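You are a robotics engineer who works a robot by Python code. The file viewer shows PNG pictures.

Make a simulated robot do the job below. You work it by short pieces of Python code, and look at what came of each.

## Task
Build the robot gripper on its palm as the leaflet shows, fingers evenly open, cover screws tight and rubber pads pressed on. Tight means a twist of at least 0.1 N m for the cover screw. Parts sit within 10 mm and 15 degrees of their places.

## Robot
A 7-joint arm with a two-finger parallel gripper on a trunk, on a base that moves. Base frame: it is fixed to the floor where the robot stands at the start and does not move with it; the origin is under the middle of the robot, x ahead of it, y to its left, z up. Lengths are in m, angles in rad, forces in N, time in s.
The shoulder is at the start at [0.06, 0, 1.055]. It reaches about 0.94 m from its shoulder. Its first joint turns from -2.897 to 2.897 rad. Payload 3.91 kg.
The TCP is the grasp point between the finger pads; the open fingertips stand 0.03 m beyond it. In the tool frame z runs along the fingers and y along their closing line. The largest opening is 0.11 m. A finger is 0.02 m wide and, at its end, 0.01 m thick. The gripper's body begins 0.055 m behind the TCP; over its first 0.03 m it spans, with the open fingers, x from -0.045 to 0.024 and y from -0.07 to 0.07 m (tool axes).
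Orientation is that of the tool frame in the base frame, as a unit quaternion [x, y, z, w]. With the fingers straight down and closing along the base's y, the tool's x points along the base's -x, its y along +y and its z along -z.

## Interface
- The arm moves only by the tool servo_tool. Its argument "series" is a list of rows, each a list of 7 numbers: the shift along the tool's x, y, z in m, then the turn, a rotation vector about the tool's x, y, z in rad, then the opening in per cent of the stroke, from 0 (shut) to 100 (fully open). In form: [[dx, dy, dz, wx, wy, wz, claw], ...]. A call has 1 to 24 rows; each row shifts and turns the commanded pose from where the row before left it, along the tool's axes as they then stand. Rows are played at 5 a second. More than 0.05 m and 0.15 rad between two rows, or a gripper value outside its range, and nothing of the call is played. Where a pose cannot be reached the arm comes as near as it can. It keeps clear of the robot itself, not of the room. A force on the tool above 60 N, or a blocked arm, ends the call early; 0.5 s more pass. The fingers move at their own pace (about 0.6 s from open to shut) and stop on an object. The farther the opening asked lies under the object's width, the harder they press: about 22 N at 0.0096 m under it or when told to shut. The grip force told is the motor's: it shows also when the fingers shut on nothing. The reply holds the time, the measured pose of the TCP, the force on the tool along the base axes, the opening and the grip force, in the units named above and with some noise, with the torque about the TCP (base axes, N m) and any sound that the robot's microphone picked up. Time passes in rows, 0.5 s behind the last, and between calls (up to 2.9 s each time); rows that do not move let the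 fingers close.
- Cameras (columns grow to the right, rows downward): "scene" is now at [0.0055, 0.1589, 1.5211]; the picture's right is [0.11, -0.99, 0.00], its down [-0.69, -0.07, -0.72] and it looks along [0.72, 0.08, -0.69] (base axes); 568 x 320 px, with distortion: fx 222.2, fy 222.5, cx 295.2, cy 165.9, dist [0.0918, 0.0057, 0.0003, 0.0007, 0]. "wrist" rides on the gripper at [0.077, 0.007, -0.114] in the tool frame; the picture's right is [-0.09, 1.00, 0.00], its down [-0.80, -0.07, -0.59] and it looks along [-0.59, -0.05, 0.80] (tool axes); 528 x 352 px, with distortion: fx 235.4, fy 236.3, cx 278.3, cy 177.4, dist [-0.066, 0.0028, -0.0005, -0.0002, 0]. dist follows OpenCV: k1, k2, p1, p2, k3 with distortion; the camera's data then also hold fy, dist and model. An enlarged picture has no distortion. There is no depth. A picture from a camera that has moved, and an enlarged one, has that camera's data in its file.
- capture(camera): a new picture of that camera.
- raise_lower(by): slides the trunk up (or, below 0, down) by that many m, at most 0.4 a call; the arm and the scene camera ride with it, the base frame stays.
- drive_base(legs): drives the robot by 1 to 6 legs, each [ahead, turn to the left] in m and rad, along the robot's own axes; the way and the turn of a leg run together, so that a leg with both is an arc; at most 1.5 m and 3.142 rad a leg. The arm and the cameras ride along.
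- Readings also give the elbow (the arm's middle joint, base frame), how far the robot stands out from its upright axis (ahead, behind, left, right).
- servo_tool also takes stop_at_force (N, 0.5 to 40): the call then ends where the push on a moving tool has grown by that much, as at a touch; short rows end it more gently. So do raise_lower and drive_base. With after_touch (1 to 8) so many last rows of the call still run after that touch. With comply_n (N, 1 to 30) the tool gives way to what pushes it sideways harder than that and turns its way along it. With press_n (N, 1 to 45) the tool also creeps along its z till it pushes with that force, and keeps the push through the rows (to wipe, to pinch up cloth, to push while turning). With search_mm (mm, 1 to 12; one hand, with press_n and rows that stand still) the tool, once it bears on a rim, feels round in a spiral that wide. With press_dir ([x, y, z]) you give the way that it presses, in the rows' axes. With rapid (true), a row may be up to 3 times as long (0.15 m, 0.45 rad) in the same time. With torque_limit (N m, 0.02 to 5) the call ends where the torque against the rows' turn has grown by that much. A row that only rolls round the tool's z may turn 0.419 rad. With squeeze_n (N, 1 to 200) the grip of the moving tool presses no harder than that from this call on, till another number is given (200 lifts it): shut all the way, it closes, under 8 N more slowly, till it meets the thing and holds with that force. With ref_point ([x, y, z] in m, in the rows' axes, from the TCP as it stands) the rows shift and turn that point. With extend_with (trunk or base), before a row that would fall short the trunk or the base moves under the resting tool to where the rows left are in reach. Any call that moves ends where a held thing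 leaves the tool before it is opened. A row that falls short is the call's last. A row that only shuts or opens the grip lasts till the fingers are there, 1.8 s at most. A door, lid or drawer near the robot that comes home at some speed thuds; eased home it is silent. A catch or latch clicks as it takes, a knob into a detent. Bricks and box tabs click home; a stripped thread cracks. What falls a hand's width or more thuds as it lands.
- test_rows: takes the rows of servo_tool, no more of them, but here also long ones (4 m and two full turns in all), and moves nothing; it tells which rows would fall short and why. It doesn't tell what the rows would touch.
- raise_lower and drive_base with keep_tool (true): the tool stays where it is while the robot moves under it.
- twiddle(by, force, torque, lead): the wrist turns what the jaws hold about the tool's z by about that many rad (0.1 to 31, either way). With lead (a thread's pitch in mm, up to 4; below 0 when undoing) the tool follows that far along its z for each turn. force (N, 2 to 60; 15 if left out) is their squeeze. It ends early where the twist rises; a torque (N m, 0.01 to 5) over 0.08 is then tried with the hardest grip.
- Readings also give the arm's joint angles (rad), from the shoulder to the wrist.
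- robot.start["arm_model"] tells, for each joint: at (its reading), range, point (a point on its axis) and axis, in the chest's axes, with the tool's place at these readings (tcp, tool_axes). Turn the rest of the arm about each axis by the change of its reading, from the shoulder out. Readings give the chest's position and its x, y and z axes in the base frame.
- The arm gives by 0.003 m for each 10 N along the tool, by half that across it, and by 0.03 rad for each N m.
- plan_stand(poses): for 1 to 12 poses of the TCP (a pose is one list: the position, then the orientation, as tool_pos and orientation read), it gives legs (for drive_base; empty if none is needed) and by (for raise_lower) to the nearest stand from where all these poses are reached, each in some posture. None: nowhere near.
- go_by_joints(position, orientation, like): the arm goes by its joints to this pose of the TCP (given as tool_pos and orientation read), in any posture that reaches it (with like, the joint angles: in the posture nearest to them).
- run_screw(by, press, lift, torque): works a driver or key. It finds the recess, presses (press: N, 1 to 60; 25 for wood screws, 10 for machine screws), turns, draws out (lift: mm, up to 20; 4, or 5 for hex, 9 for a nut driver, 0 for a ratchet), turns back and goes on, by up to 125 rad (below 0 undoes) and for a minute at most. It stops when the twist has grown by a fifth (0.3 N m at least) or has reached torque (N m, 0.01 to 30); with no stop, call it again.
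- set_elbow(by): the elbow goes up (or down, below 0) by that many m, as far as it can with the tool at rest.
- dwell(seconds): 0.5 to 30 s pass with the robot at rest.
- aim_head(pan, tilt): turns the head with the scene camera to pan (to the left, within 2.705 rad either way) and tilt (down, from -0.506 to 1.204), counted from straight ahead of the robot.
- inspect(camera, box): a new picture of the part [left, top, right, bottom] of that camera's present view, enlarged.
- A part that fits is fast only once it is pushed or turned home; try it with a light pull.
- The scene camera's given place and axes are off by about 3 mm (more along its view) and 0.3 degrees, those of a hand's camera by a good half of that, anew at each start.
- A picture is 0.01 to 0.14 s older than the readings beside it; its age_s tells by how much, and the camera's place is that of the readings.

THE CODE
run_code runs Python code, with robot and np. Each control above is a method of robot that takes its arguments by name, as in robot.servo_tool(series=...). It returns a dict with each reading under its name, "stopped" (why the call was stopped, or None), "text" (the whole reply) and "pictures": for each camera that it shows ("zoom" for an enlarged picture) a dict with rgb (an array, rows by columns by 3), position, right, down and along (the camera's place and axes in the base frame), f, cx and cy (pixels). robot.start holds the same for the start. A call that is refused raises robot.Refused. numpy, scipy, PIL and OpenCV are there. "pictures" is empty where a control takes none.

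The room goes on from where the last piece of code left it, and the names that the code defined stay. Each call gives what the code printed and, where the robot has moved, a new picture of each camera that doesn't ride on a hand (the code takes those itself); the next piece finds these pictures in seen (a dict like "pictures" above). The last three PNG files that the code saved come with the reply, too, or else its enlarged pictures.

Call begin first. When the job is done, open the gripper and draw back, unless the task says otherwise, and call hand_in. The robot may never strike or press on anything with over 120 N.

Request:
begin()

```text
The code runs in /workdir/runs/start0.
time: 0.0
tool_pos: [0.4103, -0.0159, 1.1455]
orientation: [0.001, 1.0, 0.0, 0.0]
wrist_force: [0.4, -1.6, 0.6]
wrist_torque: [-0.01, 0.0, -0.03]
opening: 0.11
finger_force: 0.1
joint angles: [0.009, -0.072, -0.035, 1.997, -0.003, 1.216, -0.044]
elbow: [0.0719, 0.0, 1.4375]
trunk travel left (down, up): [-0.5, 0.11]
robot x, y, heading: [0.0003, -0.0032, -0.003]
stands out: [0.456, 0.25, 0.258, 0.258]
chest position: [0.0005, 0.0002, 1.0549]
chest axes: [[1.0, 0.0, 0.0], [0.0, 1.0, -0.0001], [0.0, 0.0001, 1.0]]
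head pan, tilt: [0.106, 0.761]
at 0 s; pictures: scene
```

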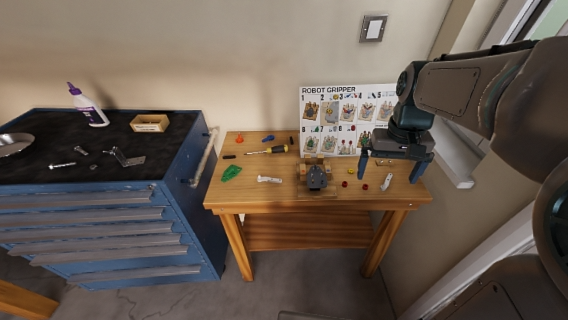

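```python
from PIL import Image
import cv2, os
print(robot.start.keys())
print(robot.start['arm_model'])
def save(p,name):
    Image.fromarray(p['rgb']).save(name)
r=robot.inspect(camera='scene',box=[295,78,405,162]); print(r['text']); save(r['pictures']['zoom'],'a.png'); print(r['pictures']['zoom']['rgb'].shape)
r=robot.inspect(camera='scene',box=[205,120,315,205]); save(r['pictures']['zoom'],'b.png')
r=robot.inspect(camera='scene',box=[290,135,410,215]); save(r['pictures']['zoom'],'c.png')
```

```text
dict_keys(['stopped', 'text', 'time', 'tool_pos', 'orientation', 'wrist_force', 'wrist_torque', 'opening', 'finger_force', 'joint angles', 'elbow', 'trunk travel left (down, up)', 'robot x, y, heading', 'stands out', 'chest position', 'chest axes', 'head pan, tilt', 'pictures', 'arm_model'])
{'at': [0.00855, -0.07173, -0.03543, 1.99683, -0.00279, 1.21649, -0.04311], 'range': [[-2.86234, 2.86234], [-1.46608, 2.05949], [-2.56563, 2.56563], [0.03491, 2.56563], [-2.86234, 2.86234], [-2.00713, 2.00713], [-3.00197, 3.00197]], 'point': [[0.06, -0.0001, -0.1599], [0.06, -0.0001, 0.0001], [0.0518, 0.0, 0.1138], [0.0704, -0.0015, 0.3818], [0.1884, -0.0067, 0.3784], [0.4114, -0.0163, 0.2959], [0.4114, -0.0163, 0.2259]], 'axis': [[0.0, 0.0001, -1.0], [0.0086, 1.0, 0.0001], [-0.0718, 0.0005, 0.9974], [0.0439, 0.999, 0.0026], [0.9371, -0.0403, -0.3468], [0.043, 0.9991, 0.0], [0.0, 0.0, -1.0]], 'slides': [False, False, False, False, False, False, False], 'tcp': [0.4115, -0.0163, 0.0909], 'tool_axes': [[-1.0, -0.0001, 0.0], [-0.0001, 1.0, 0.0], [0.0, 0.0, -1.0]]}
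3.85 times; it has an f, cx and cy of its own
(319, 568, 3)
at 0 s; pictures: a.png, b.png, c.png
```

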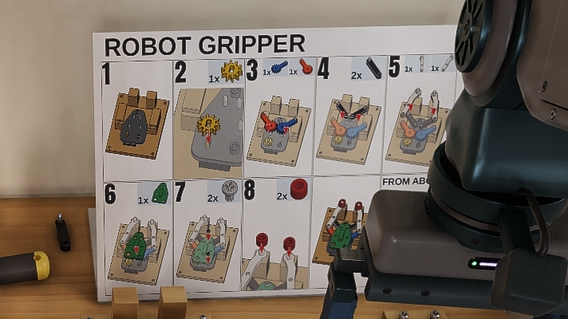

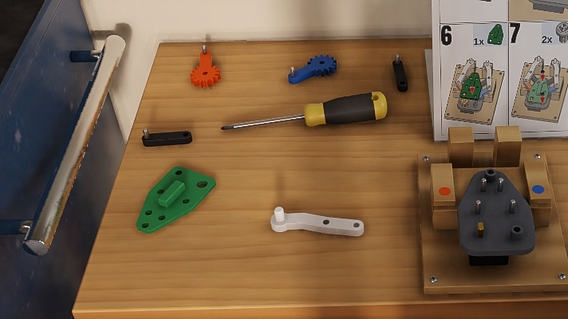

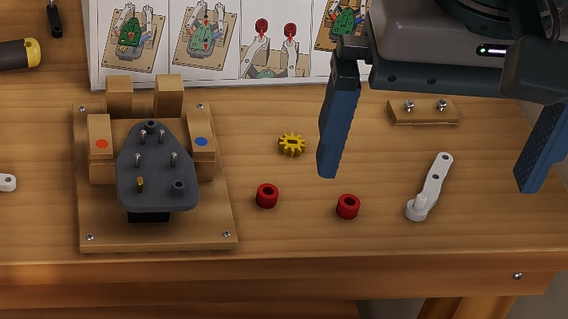

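```python
from scipy.spatial.transform import Rotation as Rot
import time, pickle
np.set_printoptions(precision=4,suppress=True,linewidth=160)
r=robot.capture(camera='wrist'); print(r['text']); p=r['pictures']['wrist']; print({k:v for k,v in p.items() if k!='rgb'}); save(p,'a.png')
print(r.keys())
r=robot.inspect(camera='scene',box=[298,82,352,122]); save(r['pictures']['zoom'],'b.png');p=r['pictures']['zoom']; print({k:v for k,v in p.items() if k!='rgb'})
r=robot.inspect(camera='scene',box=[298,120,360,160]); save(r['pictures']['zoom'],'c.png')
```

```text
taken
{'position': array([ 0.3344, -0.0094,  1.2596]), 'right': array([ 0.0872,  0.9962, -0.001 ]), 'down': array([ 0.8008, -0.0695,  0.5949]), 'along': array([ 0.5926, -0.0527, -0.8038]), 'f': 235.4, 'cx': 278.3, 'cy': 177.4, 'fy': 236.3, 'dist': array([-0.066 ,  0.0028, -0.0005, -0.0002,  0.    ]), 'model': 'radial', 'age_s': 0.053}
dict_keys(['stopped', 'text', 'taken', 'pictures'])
{'position': array([0.0055, 0.1589, 1.5211]), 'right': array([ 0.1065, -0.9943,  0.0001]), 'down': array([-0.6851, -0.0735, -0.7247]), 'along': array([ 0.7206,  0.0771, -0.6891]), 'f': 1803.6, 'cx': 44.4, 'cy': 671.5, 'age_s': 0.023}
at 0 s; pictures: a.png, b.png, c.png
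```

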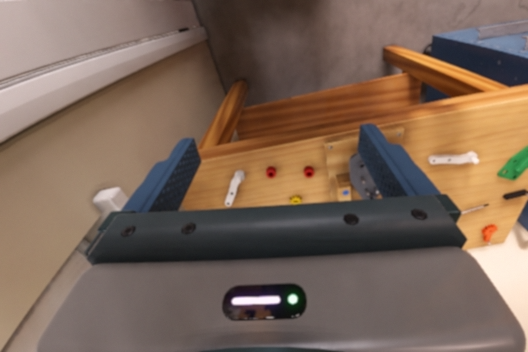

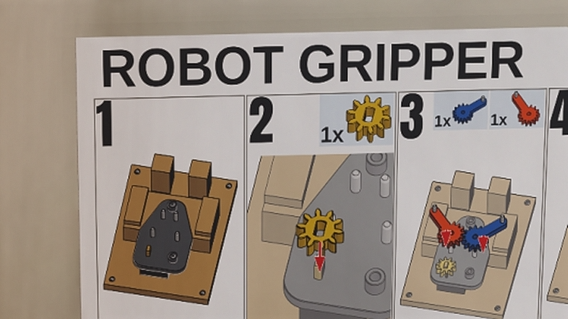

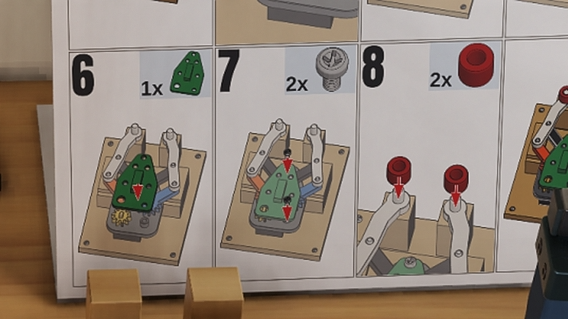

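```python
src='''
import numpy as np, cv2
from PIL import Image, ImageDraw
from scipy.spatial.transform import Rotation as Rot
def save(p,name,scale=1):
    a=p['rgb'] if isinstance(p,dict) else p
    im=Image.fromarray(a)
    if scale!=1: im=im.resize((int(im.width*scale),int(im.height*scale)),Image.BICUBIC)
    im.save(name)
def Kd(p):
    K=np.array([[p['f'],0,p['cx']],[0,p.get('fy',p['f']),p['cy']],[0,0,1.]])
    d=np.array(p['dist'],float) if 'dist' in p else np.zeros(5)
    return K,d
def ray(p,uv):
    K,d=Kd(p)
    n=cv2.undistortPoints(np.array(uv,float).reshape(1,1,2),K,d).ravel()
    v=n[0]*np.array(p['right'])+n[1]*np.array(p['down'])+np.array(p['along'])
    return np.array(p['position'],float),v/np.linalg.norm(v)
def onz(p,uv,z):
    o,v=ray(p,uv); return o+v*(z-o[2])/v[2]
def proj(p,X):
    K,d=Kd(p); X=np.array(X,float).reshape(-1,3)-np.array(p['position'])
    c=np.stack([X@np.array(p['right']),X@np.array(p['down']),X@np.array(p['along'])],1)
    uv,_=cv2.projectPoints(c,np.zeros(3),np.zeros(3),K,d)
    return uv.reshape(-1,2).squeeze()
def tri(obs):
    A=np.zeros((3,3));b=np.zeros(3);rs=[]
    for p,uv in obs:
        o,v=ray(p,uv);M=np.eye(3)-np.outer(v,v);A+=M;b+=M@o;rs.append((o,M))
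    X=np.linalg.solve(A,b)
    return X,[float(np.linalg.norm(M@(X-o))) for o,M in rs]
'''
open('h1.py','w').write(src); exec(src)
S0=robot.start['pictures']['scene']; W0=robot.capture(camera='wrist')['pictures']['wrist']
print(tri([(S0,(345,184)),(W0,(308,171))]))
print(tri([(S0,(365,187)),(W0,(271,172))]))
print(tri([(S0,(240,139)),(W0,(488,232))]))
for uv in [(204,204),(432,199),(226,131),(317,177),(300,84),(301,157)]: print(uv,onz(S0,uv,0.76))
```

```text
(array([0.6167, 0.0264, 0.8597]), [0.0014515598721167313, 0.0014515598721166693])
(array([ 0.619 , -0.0518,  0.8498]), [0.0021459626956659085, 0.0021459626956661084])
(array([0.8663, 0.5256, 0.8562]), [0.0019579538445296143, 0.0019579538445294534])
(204, 204) [0.5332 0.5962 0.76  ]
(432, 199) [ 0.6635 -0.3441  0.76  ]
(226, 131) [1.0537 0.6803 0.76  ]
(317, 177) [0.7369 0.1337 0.76  ]
(300, 84) [1.7442 0.3068 0.76  ]
(301, 157) [0.8711 0.2213 0.76  ]
at 0 s; pictures: none, as the robot has not moved
```

```python
src='''
ST={'r':robot.start,'claw':100.0}
def upd(r):
    if 'tool_pos' in r: ST['r']=r
    return r
def pose():
    r=ST['r']; return np.array(r['tool_pos'],float),Rot.from_quat(r['orientation'])
def Rdown(yaw=0.0):
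    # fingers down; yaw about base z (0: closing along base y, camera on the robot's side)
    return Rot.from_euler('z',yaw)*Rot.from_quat([0,1,0,0])
def rows_to(p0,R0,p1,R1,claw,step=0.04,astep=0.13,nmin=1):
    d=np.array(p1,float)-p0; rv=(R0.inv()*R1).as_rotvec()
    n=int(max(nmin,np.ceil(np.linalg.norm(d)/step),np.ceil(np.linalg.norm(rv)/astep)))
    rows=[]
    for i in range(n):
        Ri=R0*Rot.from_rotvec(rv*i/n)
        rows.append([float(x) for x in Ri.inv().apply(d/n)]+[float(x) for x in rv/n]+[float(claw)])
    return rows
def brief(r):
    R=Rot.from_quat(r['orientation']); z=R.apply([0,0,1]); y=R.apply([0,1,0])
    print('t%.0f'%r['time'],'p',np.array(r['tool_pos']),'z',z.round(3),'yaw%.1f'%np.degrees(np.arctan2(-y[0],y[1])),'F',r['wrist_force'],'T',r['wrist_torque'],'op',r['opening'],'gf',r['finger_force'],'stop:',r['stopped'])
def servo(rows,quiet=False,**kw):
    r=upd(robot.servo_tool(series=rows,**kw)); ST['claw']=rows[-1][6]
    if not quiet: brief(r)
    return r
def move(p=None,R=None,claw=None,step=0.04,astep=0.13,quiet=False,hold=0,**kw):
    p0,R0=pose()
    if p is None: p=p0
    if R is None: R=R0
    if claw is None: claw=ST['claw']
    rows=rows_to(p0,R0,p,R,claw,step,astep)+[[0,0,0,0,0,0,float(claw)]]*hold
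    while rows:
        r=servo(rows[:24],quiet=True,**kw); rows=rows[24:]
        if r['stopped']: break
    if not quiet: brief(r)
    return r
def cap(c='wrist'):
    return robot.capture(camera=c)['pictures'][c]
def zoom(c,box):
    return robot.inspect(camera=c,box=[float(b) for b in box])['pictures']['zoom']
'''
open('h2.py','w').write(src); exec(src)
r=move([0.36,-0.22,1.2],Rdown(0)); print(r['text'])
save(zoom('scene',[295,78,405,162]),'a.png')
save(zoom('scene',[345,82,402,122]),'b.png')
save(zoom('scene',[345,118,402,160]),'c.png')
```

```text
t2 p [ 0.3638 -0.2188  1.1994] z [ 0.     0.002 -1.   ] yaw-0.1 F [0.4, -0.4, 0.7] T [0.01, -0.02, -0.01] op 0.11 gf 0.1 stop: None
time: 1.7
tool_pos: [0.3638, -0.2188, 1.1994]
orientation: [0.001, 1.0, 0.001, 0.0]
wrist_force: [0.4, -0.4, 0.7]
wrist_torque: [0.01, -0.02, -0.01]
opening: 0.11
finger_force: 0.1
joint angles: [0.253, -0.04, -0.358, 1.806, -0.012, 1.374, -0.609]
elbow: [0.0747, -0.0148, 1.4358]
joints allow a turn about the tool's z of: [3.491, -2.269]
trunk travel left (down, up): [-0.5, 0.11]
robot x, y, heading: [0.0003, -0.0032, -0.003]
stands out: [0.418, 0.25, 0.258, 0.288]
chest position: [0.0005, 0.0003, 1.0549]
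chest axes: [[1.0, -0.0001, 0.0], [0.0001, 1.0, -0.0002], [0.0, 0.0002, 1.0]]
head pan, tilt: [0.106, 0.761]
at 2 s; pictures: scene, a.png, b.png, c.png
```

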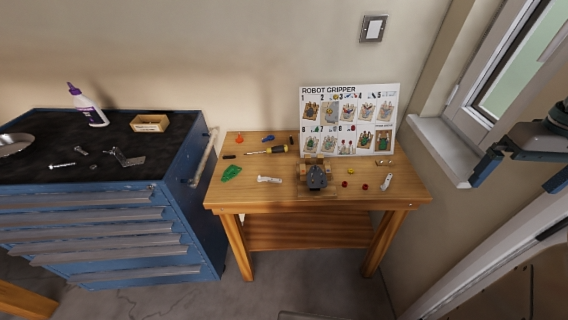

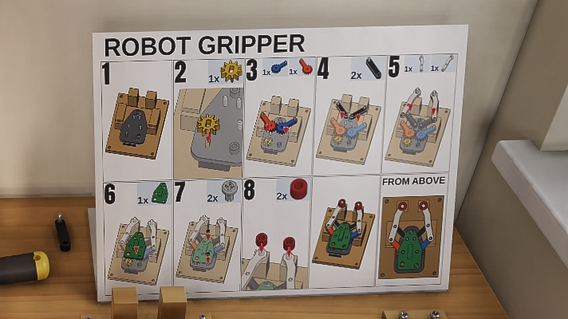

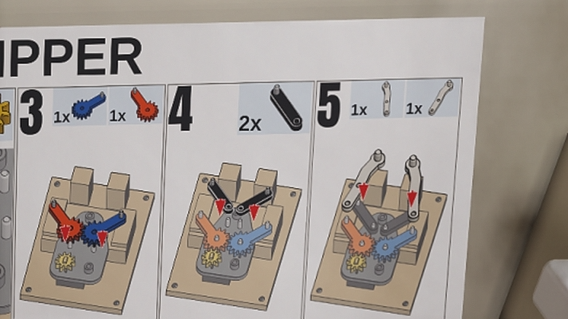

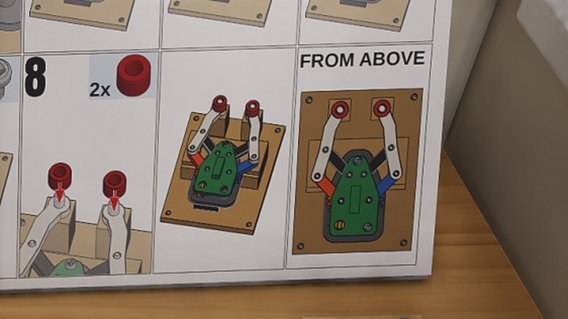

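```python
S=seen['scene']
for n,uv in dict(FL=(204,204),FR=(432,199),BL=(226,131),jig=(317,177),leafBL=(301,157),leafBR=(394,156),orange=(240,140),blue=(268,139),link1=(292,141),link2=(229,157),green=(231,173),fing1=(270,180),fing2=(387,182),gear=(351,171),pad1=(345,185),pad2=(365,188),screws=(384,163),drv=(275,149)).items(): print(n,onz(S,uv,0.848))
for n,uv in dict(legL=(248,281),legR=(367,277),cab=(219,280)).items(): print(n,onz(S,uv,0.0))
r=upd(robot.aim_head(pan=-0.6,tilt=1.0)); save(cap('scene'),'a.png',1.5)
r=upd(robot.aim_head(pan=0.3,tilt=1.2)); save(cap('scene'),'b.png',1.5)
r=upd(robot.aim_head(pan=0.106,tilt=0.76))
```

```text
FL [0.4721 0.5456 0.848 ]
FR [ 0.5873 -0.2859  0.848 ]
BL [0.9323 0.6199 0.848 ]
jig [0.6523 0.1367 0.848 ]
leafBL [0.7709 0.214  0.848 ]
leafBR [ 0.8216 -0.2032  0.848 ]
orange [0.8656 0.527  0.848 ]
blue [0.8893 0.3909 0.848 ]
link1 [0.8861 0.2692 0.848 ]
link2 [0.7355 0.5401 0.848 ]
green [0.6372 0.4992 0.848 ]
fing1 [0.6146 0.3284 0.848 ]
fing2 [ 0.6554 -0.143   0.848 ]
gear [ 0.7033 -0.0058  0.848 ]
pad1 [0.6202 0.0238 0.848 ]
pad2 [ 0.6131 -0.0528  0.848 ]
screws [ 0.7693 -0.1514  0.848 ]
drv [0.8152 0.3425 0.848 ]
legL [0.5161 0.5136 0.    ]
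legR [ 0.6235 -0.2356  0.    ]
cab [0.5063 0.6967 0.    ]
at 6 s; pictures: scene, a.png, b.png
```

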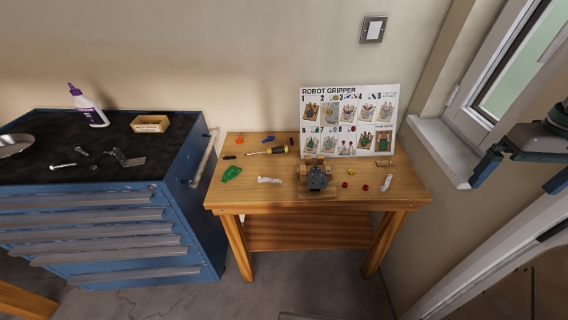

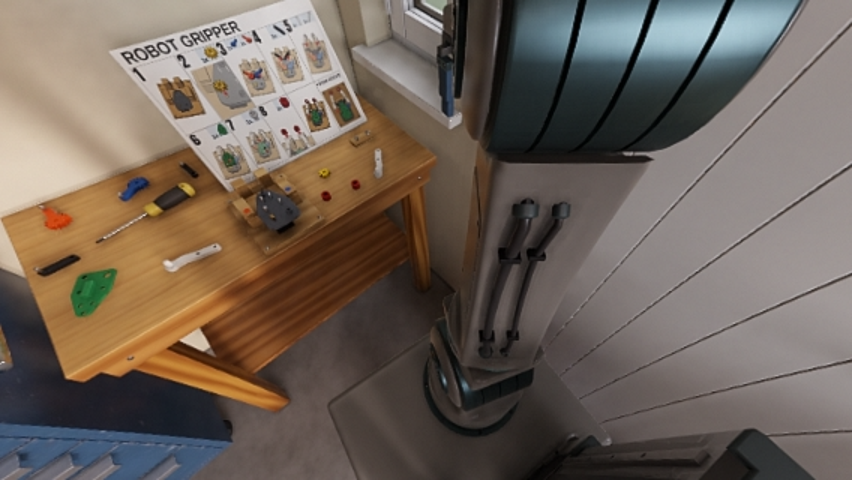

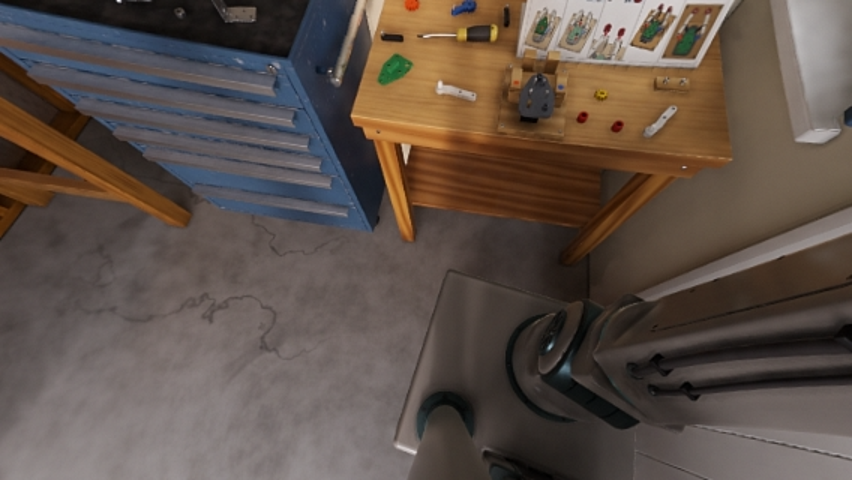

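```python
move([0.36,0.0,1.2],Rdown(0))
r=upd(robot.aim_head(pan=0.3,tilt=1.2)); P=cap('scene')
for n,uv in dict(wall1=(590,260),wall2=(590,295),wall3=(636,440),wall4=(634,475),legL=(408,240),legR=(568,264),cab=(373,230),cabL=(195,195)).items(): print(n,onz(P,np.array(uv)/1.5,0.0))
r=upd(robot.aim_head(pan=-1.9,tilt=1.1)); P2=cap('scene'); save(P2,'a.png',1.5)
r=upd(robot.aim_head(pan=0.106,tilt=0.76))
q=list(Rdown(0.137).as_quat())
print(robot.plan_stand(poses=[[0.866,0.527,0.88]+q,[0.886,0.27,0.88]+q,[0.65,0.137,0.92]+q,[0.77,-0.15,1.05]+q,[0.65,0.137,1.15]+q])['text'])
```

```text
t8 p [ 0.3586 -0.0016  1.2   ] z [-0.    -0.004 -1.   ] yaw-0.1 F [1.0, 1.0, 0.8] T [0.0, -0.01, -0.01] op 0.11 gf 0.0 stop: None
wall1 [ 0.6786 -0.3324  0.    ]
wall2 [ 0.5127 -0.3556  0.    ]
wall3 [ 0.0105 -0.5807  0.    ]
wall4 [-0.101  -0.5789  0.    ]
legL [0.5226 0.5121 0.    ]
legR [ 0.6292 -0.2407  0.    ]
cab [0.5219 0.6923 0.    ]
cabL [ 0.4396  1.5719 -0.    ]
legs: [[0.0, 0.644], [0.375, 0.0], [0.0, -0.644]]
by: 0.0
at 14 s; pictures: scene, a.png
```

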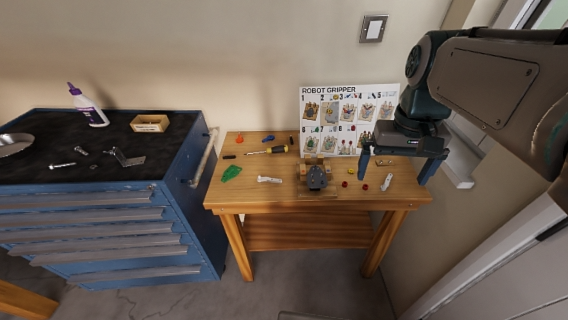

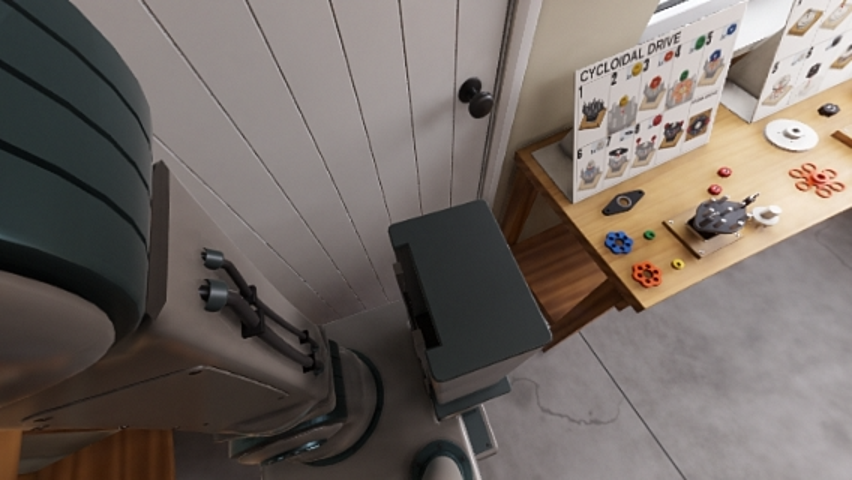

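```python
print(onz(P2,np.array((640,312))/1.5,0.8),onz(P2,np.array((517,152))/1.5,0.8))
r=upd(robot.drive_base(legs=[[0,1.141],[0.209,0],[0,-1.004]])); print(r['stopped'],r['robot x, y, heading'])
r=upd(robot.aim_head(pan=-0.2,tilt=0.95))
```

```text
[-0.5511  0.0243  0.8   ] [-0.4974 -0.4607  0.8   ]
None [0.0883, 0.1902, 0.142]
at 22 s; pictures: scene
```

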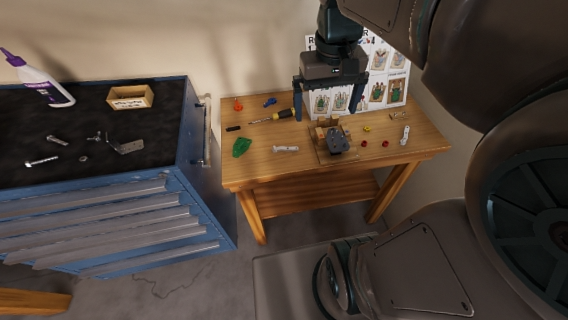

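```python
r=upd(robot.drive_base(legs=[[0.10,0]])); print(r['text'])
print(robot.plan_stand(poses=[[0.866,0.527,0.88]+q,[0.886,0.27,0.88]+q,[0.65,0.137,0.92]+q,[0.77,-0.15,1.05]+q,[0.65,0.137,1.15]+q])['text'])
W=cap('wrist'); save(W,'a.png',1.5)
```

```text
time: 23.2
tool_pos: [0.5401, 0.2539, 1.1992]
orientation: [-0.071, 0.997, 0.0, -0.001]
wrist_force: [0.0, -0.2, 0.4]
wrist_torque: [0.0, 0.02, 0.01]
opening: 0.11
finger_force: 0.1
joint angles: [0.031, -0.239, 0.019, 1.998, 0.005, 1.381, -0.014]
elbow: [0.1922, 0.2061, 1.4347]
trunk travel left (down, up): [-0.5, 0.11]
robot x, y, heading: [0.186, 0.2014, 0.144]
stands out: [0.403, 0.258, 0.258, 0.258]
chest position: [0.1867, 0.2043, 1.0551]
chest axes: [[0.9897, 0.143, -0.0004], [-0.143, 0.9897, -0.0001], [0.0003, 0.0001, 1.0]]
head pan, tilt: [-0.201, 0.949]
legs: [[0.0, -0.464], [0.1677, 0.0], [0.0, 0.464]]
by: -0.1
at 23 s; pictures: scene, a.png
```

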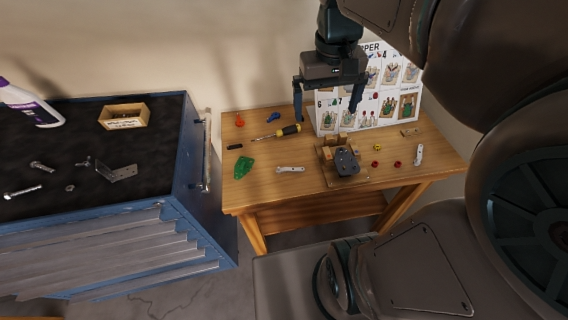

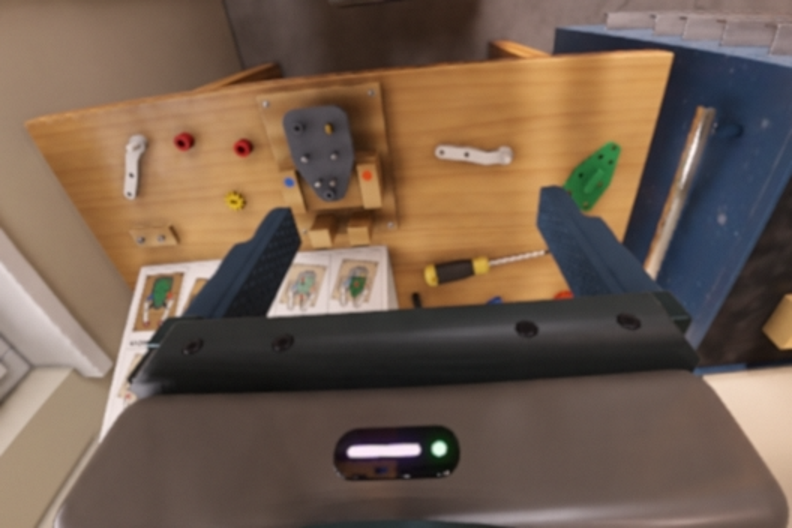

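```python
YAW=0.137
CAMP=np.array([0.077,0.007,-0.114])
def Rtilt(yaw,pitch):  # pitch>0: fingers point forward
    return Rot.from_euler('z',yaw)*Rot.from_euler('y',-pitch)*Rot.from_quat([0,1,0,0])
R=Rtilt(YAW,np.radians(35)); print(R.apply([0,0,1]))
p=np.array([0.58,-0.02,1.18])-R.apply(CAMP); print(p)
move(p,R)
W=cap('wrist'); save(np.ascontiguousarray(W['rgb'][::-1,::-1]),'a.png',1.5)
```

```text
[ 0.5682  0.0783 -0.8192]
[ 0.7082 -0.0094  1.1308]
t25 p [ 0.7055 -0.0115  1.1335] z [ 0.566  0.078 -0.82 ] yaw7.9 F [0.4, 0.2, -0.2] T [0.0, -0.03, 0.04] op 0.11 gf 0.1 stop: None
at 25 s; pictures: scene, a.png
```

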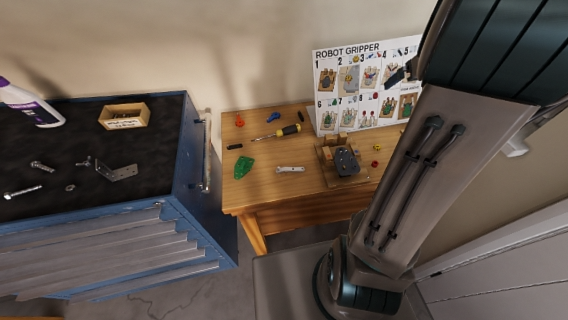

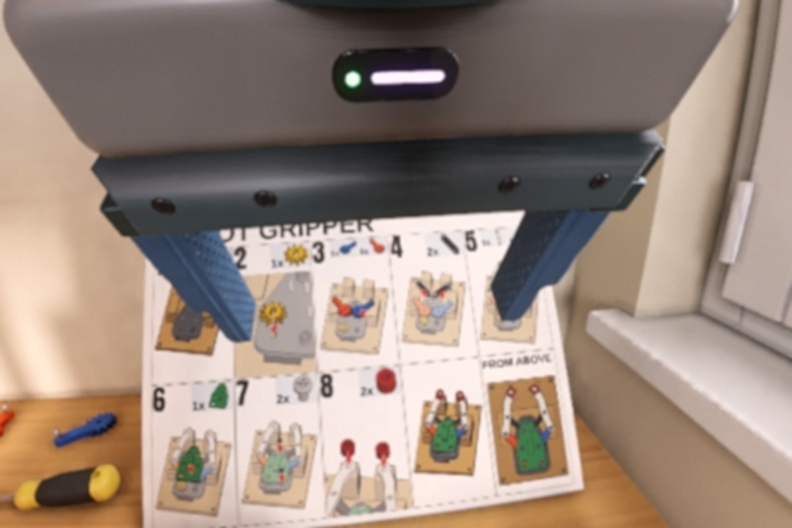

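```python
def fl(p): return np.ascontiguousarray(p['rgb'][::-1,::-1])
def zf(cx,cy,w,h=None,s=1.5):
    # centre given in the flipped 1.5x picture
    u=527-cx/s; v=351-cy/s; w=w/s; h=(h/s if h else w*2/3)
    return zoom('wrist',[u-w/2,v-h/2,u+w/2,v+h/2])
z1=zf(275,315,132); z2=zf(355,315,132); z3=zf(433,305,132); z4=zf(525,425,180); z5=zf(445,432,132); z6=zf(275,440,150)
print(z1['rgb'].shape,z1['f'])
save(np.vstack([fl(z1),fl(z2)]),'a.png',1.6); save(np.vstack([fl(z3),fl(z4)]),'b.png',1.6); save(np.vstack([fl(z5),fl(z6)]),'c.png',1.6)
```

```text
(354, 528, 3) 1376.7
at 25 s; pictures: a.png, b.png, c.png
```

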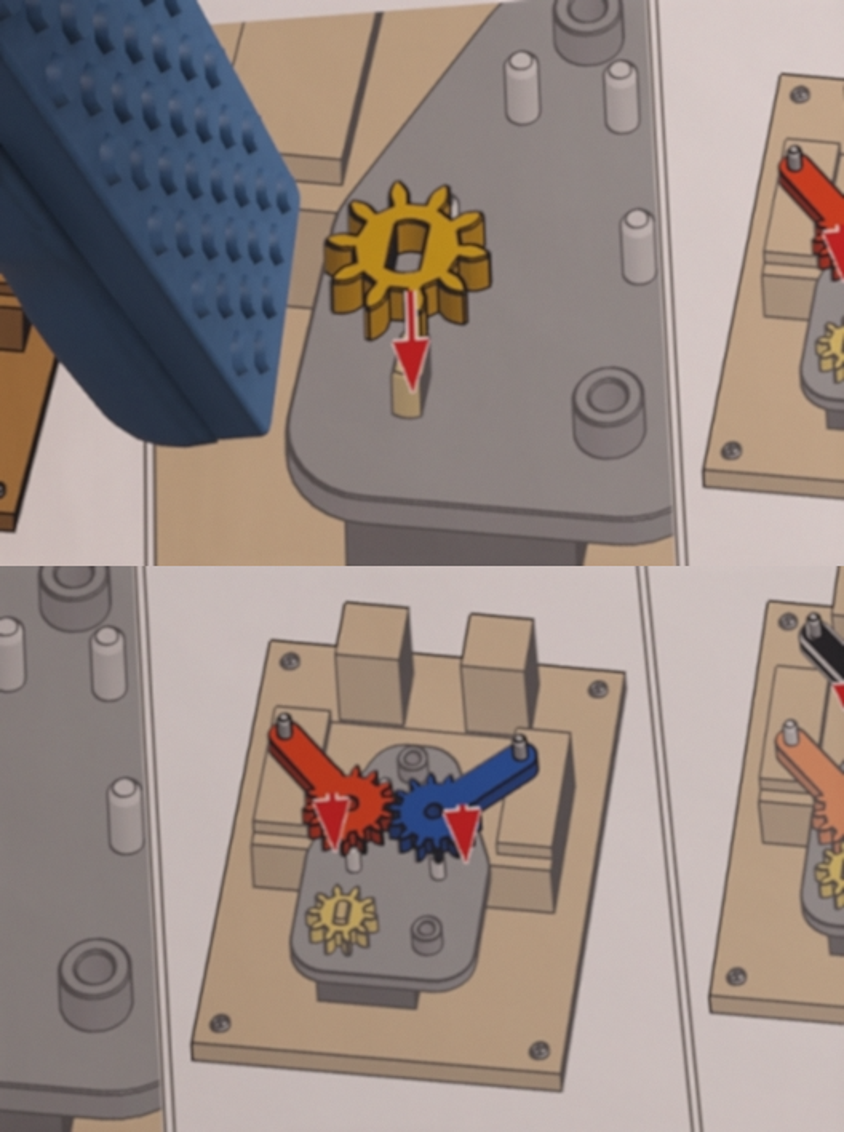

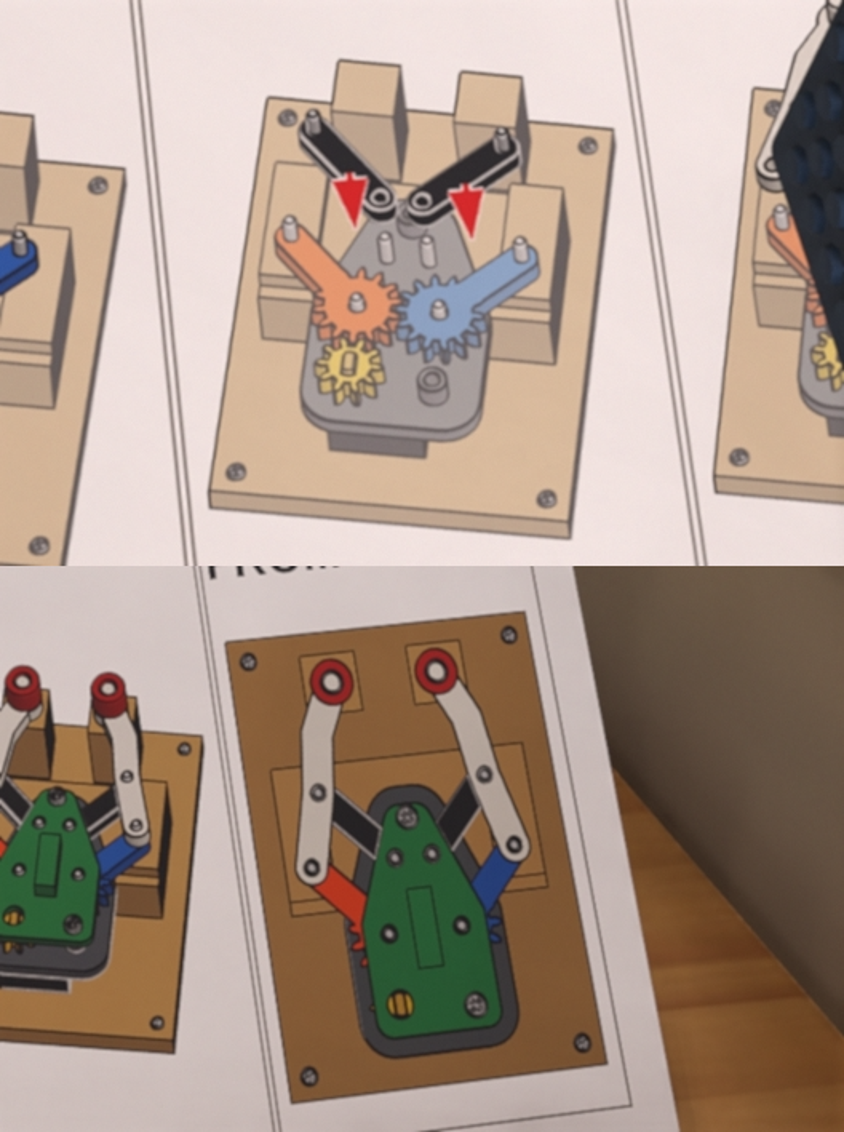

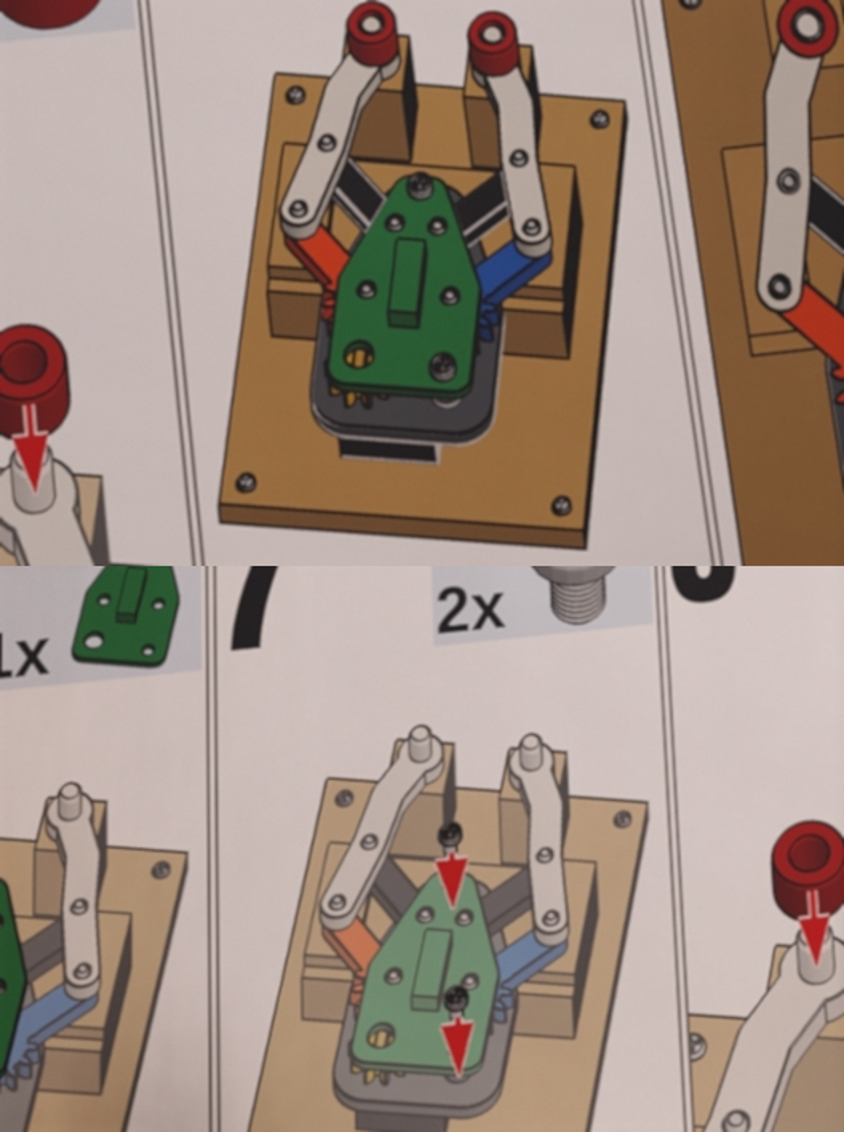

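```python
LEAF=dict(z1=z1,z2=z2,z3=z3,z4=z4,z5=z5,z6=z6)
def look(target,dist,yaw=YAW,pitch=-18,off=18,**kw):
    # put the camera so that target lies on the ray 'off' deg from tool z, at dist
    R=Rtilt(yaw,np.radians(pitch)); a=np.radians(off)
    d=R.apply([-np.sin(a),-0.03,np.cos(a)])
    c=np.array(target)-dist*d
    return c-R.apply(CAMP),R
def zat(X,w=0.06,cam='wrist',P=None):
    # zoom around the 3D point X, field of w metres
    if P is None: P=cap(cam)
    uv=proj(P,X); d=np.dot(np.array(X)-P['position'],P['along'])
    H,Wd=P['rgb'].shape[:2]
    hw=max(w/d*P['f']/2,Wd/12); hh=hw*H/Wd
    u=np.clip(uv[0],hw,Wd-hw); v=np.clip(uv[1],hh,H-hh)
    return zoom(cam,[u-hw,v-hh,u+hw,v+hh])
move([0.62,0.10,1.12],Rdown(YAW),quiet=True)
p,R=look([0.655,0.137,0.89],0.27); print(p)
move(p,R,hold=2)
W=cap('wrist'); save(fl(W),'a.png',1.5)
z=zat([0.655,0.137,0.89],0.3); save(fl(z),'b.png',2)
for i in range(4):
    r=upd(robot.dwell(seconds=0.5)); print(r['tool_pos'],r['orientation'],r['wrist_force'],cap()['position'])
```

```text
[0.6925 0.1433 1.0278]
t28 p [0.6941 0.1438 1.029 ] z [-0.304 -0.039 -0.952] yaw7.9 F [0.5, -0.5, -0.2] T [-0.01, -0.04, 0.03] op 0.11 gf 0.2 stop: None
[0.6943, 0.1438, 1.029] [-0.068, 0.985, -0.009, -0.155] [-0.1, 0.1, -0.6] [0.6553 0.1448 1.161 ]
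[0.6943, 0.1438, 1.0291] [-0.068, 0.985, -0.009, -0.155] [0.0, -0.6, 0.2] [0.6552 0.1448 1.1611]
[0.6942, 0.1438, 1.029] [-0.068, 0.985, -0.009, -0.155] [-0.7, 0.4, 0.3] [0.6552 0.1448 1.161 ]
[0.6942, 0.1438, 1.029] [-0.068, 0.985, -0.009, -0.155] [-0.1, 0.2, -0.4] [0.6552 0.1448 1.161 ]
at 30 s; pictures: scene, a.png, b.png
```

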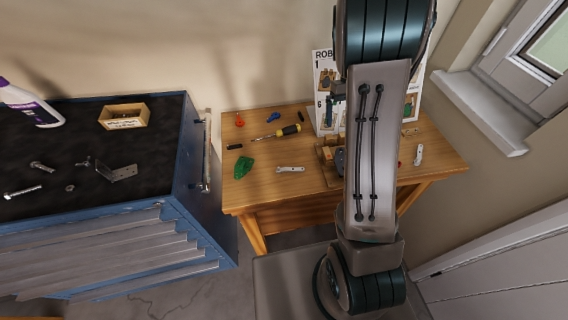

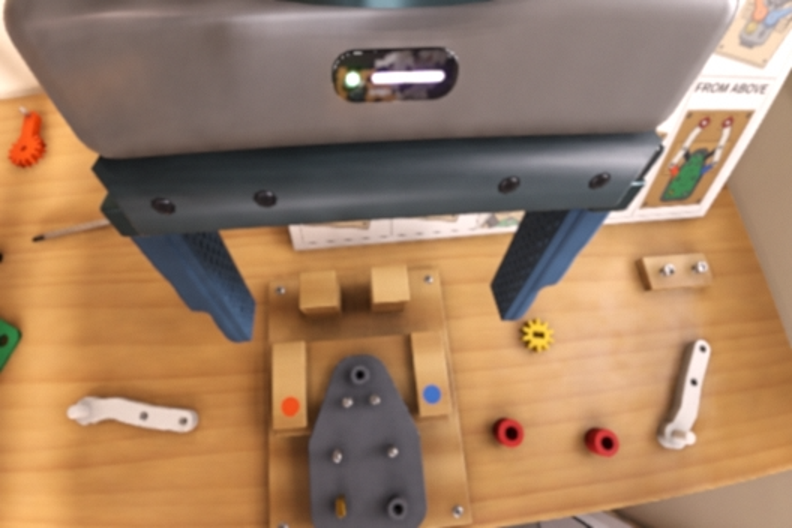

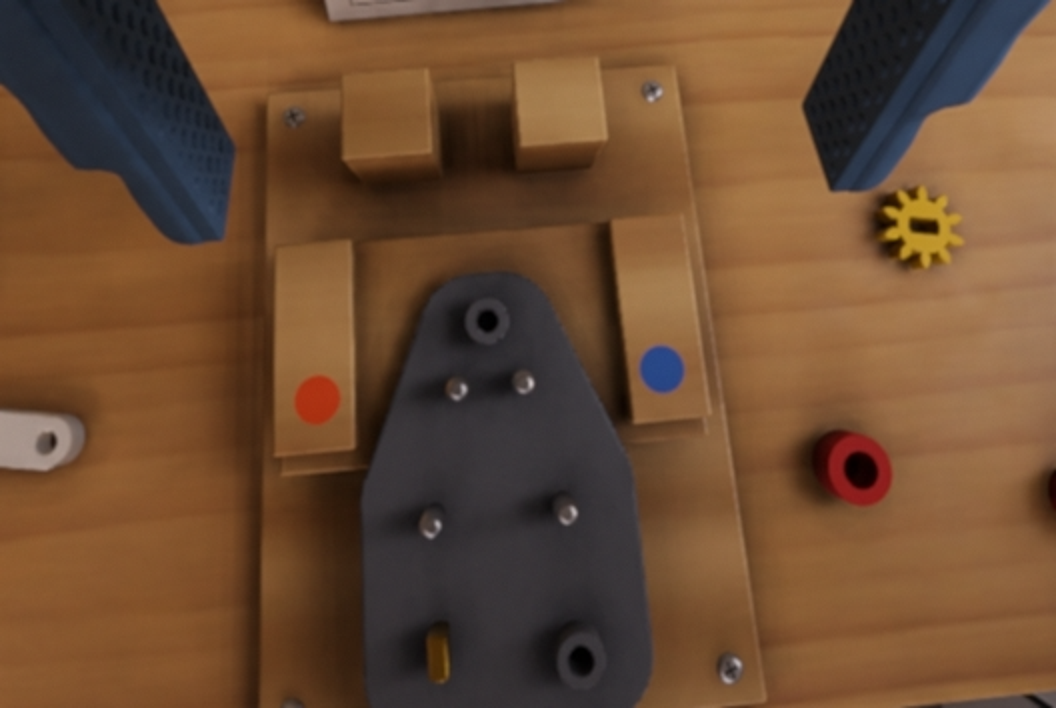

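```python
print(repr(W['right'].tolist()),repr(W['position'].tolist()))
def blob(z,col,near=None,amin=50):
    hsv=cv2.cvtColor(z['rgb'],cv2.COLOR_RGB2HSV); h,s,v=[hsv[...,i].astype(int) for i in range(3)]
    if col=='red': m=((h<9)|(h>172))&(s>170)&(v>90)
    elif col=='blue': m=(h>105)&(h<130)&(s>130)&(v>90)
    n,lab,st,ce=cv2.connectedComponentsWithStats(m.astype(np.uint8))
    best=None
    for i in range(1,n):
        if st[i,4]<amin: continue
        d=np.linalg.norm(ce[i]-near)
        if best is None or d<best[0]: best=(d,i)
    if best is None: return None
    i=best[1]; mm=(lab==i).astype(np.uint8)
    c=max(cv2.findContours(mm,cv2.RETR_EXTERNAL,cv2.CHAIN_APPROX_NONE)[0],key=len)
    if len(c)<10: return None
    e=cv2.fitEllipse(c); fill=st[i,4]/(np.pi*e[1][0]*e[1][1]/4)
    return ce[i],fill,e
def unfl(p,xy,s): 
    H,Wd=p['rgb'].shape[:2]
    return np.array([Wd-1-((xy[0]+.5)/s-.5),H-1-((xy[1]+.5)/s-.5)])
DOT={'red':onz(z,unfl(z,(317,399),2),0.89),'blue':onz(z,unfl(z,(661,369),2),0.89)}; print(DOT)
CAL=[]
def calview():
    P=cap()
    for c in DOT:
        zz=zat(DOT[c],0.05,P=P); b=blob(zz,c,proj(zz,DOT[c]))
        if b is None: print(c,'none'); continue
        print(c,b[0],round(b[1],3),np.round(b[2][1],1),end=' | ')
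        if 0.97<b[1]<1.06: CAL.append((c,zz,b[0],ST['r']))
    print()
calview()
mid=(DOT['red']+DOT['blue'])/2
p,R=look(mid,0.25,pitch=0,off=20); move(p,R,hold=2); calview()
for c in DOT: print(tri([(z_,uv) for cc,z_,uv,_ in CAL if cc==c]))
```

```text
[-0.055, 0.9982, -0.023] [0.6551, 0.1448, 1.1611]
{'red': array([0.6338, 0.1977, 0.89  ]), 'blue': array([0.6476, 0.0962, 0.89  ])}
red [260.1839 181.7091] 1.024 [69.9 77.9] | blue [267.3843 182.3746] 1.026 [67.7 74.1] | 
t32 p [0.6317 0.1499 1.0116] z [-0.004  0.002 -1.   ] yaw8.1 F [-1.1, 0.0, 0.1] T [-0.01, -0.02, -0.01] op 0.11 gf 0.1 stop: None
red [255.0517 208.7957] 1.024 [69.9 79.5] | blue [263.5324 208.5645] 1.026 [66.1 76.6] | 
(array([0.6348, 0.1953, 0.9016]), [0.00026554539641311734, 0.0002655453964131542])
(array([0.6482, 0.0979, 0.9016]), [0.0004178403103199934, 0.0004178403103199854])
at 32 s; pictures: scene, 060_zoom.png, 063_zoom.png, 064_zoom.png
```

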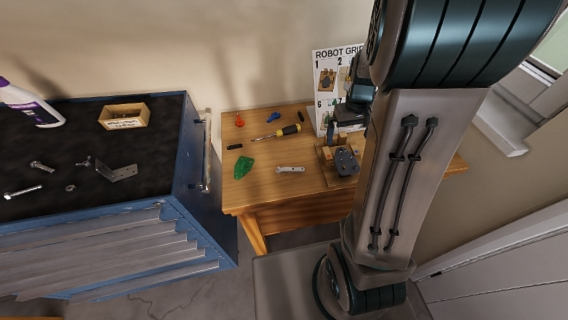

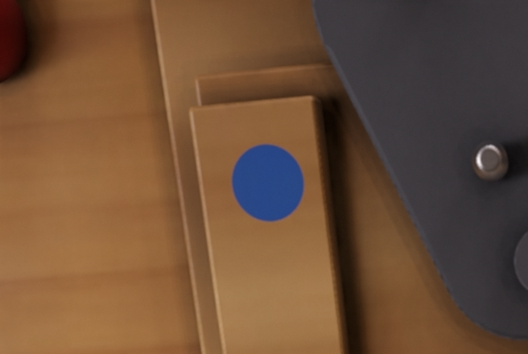

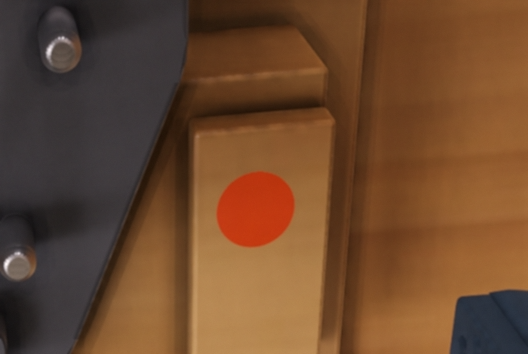

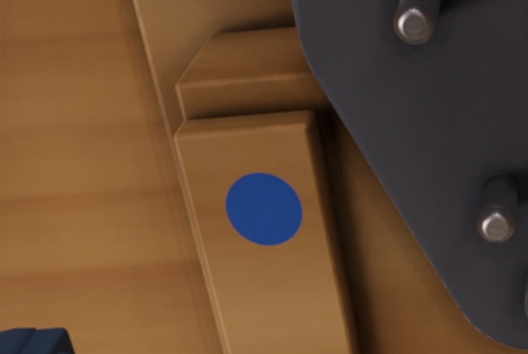

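```python
for c in DOT: DOT[c]=tri([(z_,uv) for cc,z_,uv,_ in CAL if cc==c])[0]
mid=(DOT['red']+DOT['blue'])/2
for yaw,pitch,dist,off in [(45,0,0.23,20),(90,0,0.25,15),(90,-15,0.23,20),(135,0,0.24,12),(0,15,0.25,20),(-45,0,0.23,20),(-90,0,0.25,15),(-90,-15,0.23,20),(0,0,0.30,10),(0,0,0.22,10)]:
    p,R=look(mid,dist,yaw=YAW+np.radians(yaw),pitch=pitch,off=off)
    assert p[2]>0.98,p
    r=move(p,R,hold=2); calview()
    if r['stopped']: break
save(fl(cap()),'a.png')
```

```text
t34 p [0.643  0.1434 1.0018] z [ 0.  0. -1.] yaw52.8 F [0.2, 0.0, -0.2] T [-0.02, 0.03, -0.01] op 0.11 gf 0.1 stop: None
red [262.7548 183.7848] 1.026 [64.2 75.2] | blue [273.7043 189.8504] 1.021 [80.1 90.6] | 
t36 p [0.6375 0.158  1.0307] z [ 0.    -0.003 -1.   ] yaw97.5 F [0.2, -0.4, -0.6] T [0.04, 0.01, 0.01] op 0.11 gf 0.1 stop: None
red [257.625  185.9022] 1.028 [60.7 66.5] | blue [257.9418 197.2815] 1.021 [78.  92.1] | 
t37 p [0.6381 0.1709 1.0004] z [ 0.034 -0.251 -0.967] yaw97.9 F [-0.3, 0.6, 0.6] T [0.0, -0.01, 0.0] op 0.11 gf 0.0 stop: None
red [251.6074 195.9814] 1.025 [70.5 73.7] | blue [251.1843 206.2294] 1.021 [80.5 91.3] | 
t39 p [0.618 0.163 1.022] z [ 0.001 -0.004 -1.   ] yaw143.2 F [0.4, 0.1, 0.8] T [0.01, 0.01, 0.0] op 0.11 gf 0.1 stop: None
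red [248.6101 186.0389] 1.025 [68.2 75.5] | blue [236.1134 165.7406] 1.021 [79.9 97.6] | 
t43 p [0.602  0.1419 1.0159] z [ 0.254  0.035 -0.967] yaw7.5 F [-0.8, -0.7, -0.8] T [0.0, -0.02, 0.0] op 0.11 gf 0.0 stop: None
red [269.2475 181.3061] 1.027 [59.5 76. ] | blue [277.8057 181.4969] 1.029 [56.2 72.2] | 
t45 p [0.6413 0.1493 1.003 ] z [ 0.004  0.001 -1.   ] yaw-37.1 F [0.2, 0.1, -0.2] T [-0.01, -0.02, 0.01] op 0.11 gf 0.0 stop: None
red [265.6554 169.8396] 1.02 [83.9 95.3] | blue [269.4347 169.5146] 1.027 [61.7 71.7] | 
t47 p [0.641  0.1331 1.0297] z [ 0.003  0.    -1.   ] yaw-82.0 F [0.4, -0.1, -0.2] T [0.03, 0.03, 0.01] op 0.11 gf 0.0 stop: None
red [255.3746 151.3096] 1.02 [82.  98.6] | blue [257.2491 168.4899] 1.029 [60.3 65.3] | 
t48 p [0.6469 0.122  1.0008] z [-0.039  0.26  -0.965] yaw-82.3 F [0.5, -0.4, -0.6] T [0.03, -0.02, 0.04] op 0.11 gf 0.1 stop: None
red [267.0731 164.9767] 1.021 [83.1 94.5] | blue [265.8048 162.1117] 1.026 [69.8 72.4] | 
t51 p [0.6653 0.1508 1.0829] z [ 0.007 -0.008 -1.   ] yaw8.0 F [0.8, -0.2, 0.1] T [0.01, -0.03, 0.04] op 0.11 gf 0.1 stop: None
red [264.4167 182.4778] 1.027 [61.2 71. ] | blue [273.3174 182.1148] 1.029 [58.2 67.3] | 
t52 p [0.6791 0.1523 1.0066] z [-0.004  0.002 -1.   ] yaw8.0 F [0.1, 0.2, 0.2] T [0.0, -0.02, 0.01] op 0.11 gf 0.0 stop: None
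red [265.4122 189.9654] 1.021 [81.1 96. ] | blue [277.6006 188.7161] 1.022 [77.2 91.7] |
at 52 s; pictures: scene, a.png
```

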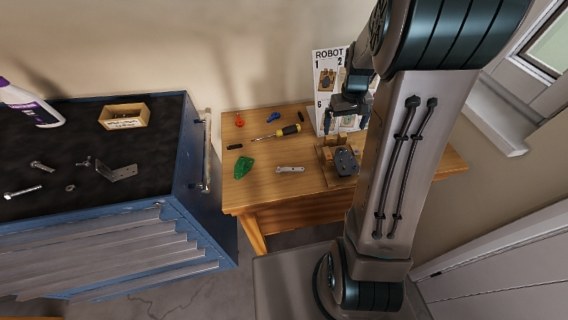

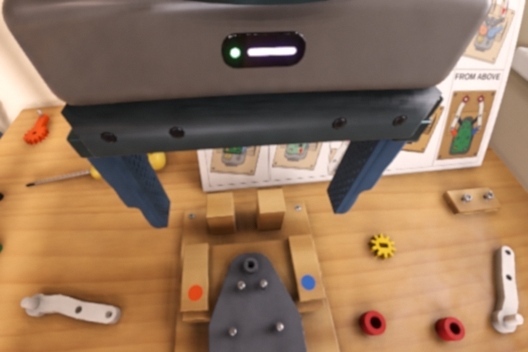

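```python
from scipy.optimize import least_squares
def camR(p): return np.stack([p['right'],p['down'],p['along']],1)
def corr(p,x):
    q=dict(p); M=Rot.from_matrix(camR(p)).as_matrix()
    q['position']=np.array(p['position'])+M@x[:3]
    M2=M@Rot.from_rotvec(x[3:6]).as_matrix()
    q['right'],q['down'],q['along']=M2[:,0],M2[:,1],M2[:,2]
    if len(x)>6:
        q['cx']=p['cx']+x[6]; q['cy']=p['cy']+x[7]
    return q
def res(x,pr=True):
    out=[]
    for c,z_,uv,_ in CAL:
        X=x[6:9] if c=='red' else x[9:12]
        q=corr(z_,x[:6]); d=np.dot(X-q['position'],q['along'])
        out+=list((proj(q,X)-uv)/q['f']*d*1000)
    return np.array(out)
x0=np.r_[np.zeros(6),DOT['red'],DOT['blue']]
s=least_squares(res,x0,x_scale=1e-3); print(s.x*1000); rr=res(s.x).reshape(-1,2); print(rr.round(2).T, rr.std())
J=s.jac; print(np.sqrt(np.diag(np.linalg.inv(J.T@J)))*rr.std()*1000)
print(np.linalg.norm(s.x[6:9]-s.x[9:12]))
# nominal mount from readings
Ts=[];Rs=[]
for c,z_,uv,r in CAL:
    Rt=Rot.from_quat(r['orientation']); Ts.append(Rt.inv().apply(z_['position']-np.array(r['tool_pos']))); Rs.append((Rt.inv()*Rot.from_matrix(camR(z_))).as_quat())
print(np.mean(Ts,0),np.std(Ts,0)); Rm=Rot.from_quat(Rs).mean(); print(Rm.as_matrix().T, (Rm.inv()*Rot.from_quat(Rs)).as_rotvec().std(0))
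```

```text
[  0.2958  -1.2938  -1.7683  -6.911    3.2698   2.4094 635.0863 197.891  900.9454 648.4802  99.9083 900.9699]
[[ 0.52  0.55  1.18  1.63 -0.42 -0.42 -0.51 -0.44  0.58  0.42  0.19  0.49 -0.77 -0.73 -0.04  0.    0.51  0.3  -1.12 -1.11 -0.29 -0.31 -0.1  -0.1 ]
 [ 0.52  0.47  0.17  0.24  0.52  0.74  0.39  0.25 -1.14 -1.14  0.16  0.08 -0.34 -0.36  0.33  0.17 -0.4  -0.47  0.07  0.31  0.05  0.04 -0.38 -0.29]] 0.5722773921121197
[1.6609 1.2864 1.8386 5.625  8.125  6.2843 0.4575 0.3968 0.8829 0.4291 0.3887 0.8927]
0.09889390206890838
[ 0.0767  0.0067 -0.114 ] [0.0007 0.0007 0.0006]
[[-0.0879  0.9961  0.0005]
 [-0.8009 -0.0704 -0.5946]
 [-0.5923 -0.0527  0.804 ]] [0.0021 0.0016 0.0014]
at 52 s; pictures: none, as the robot has not moved
```

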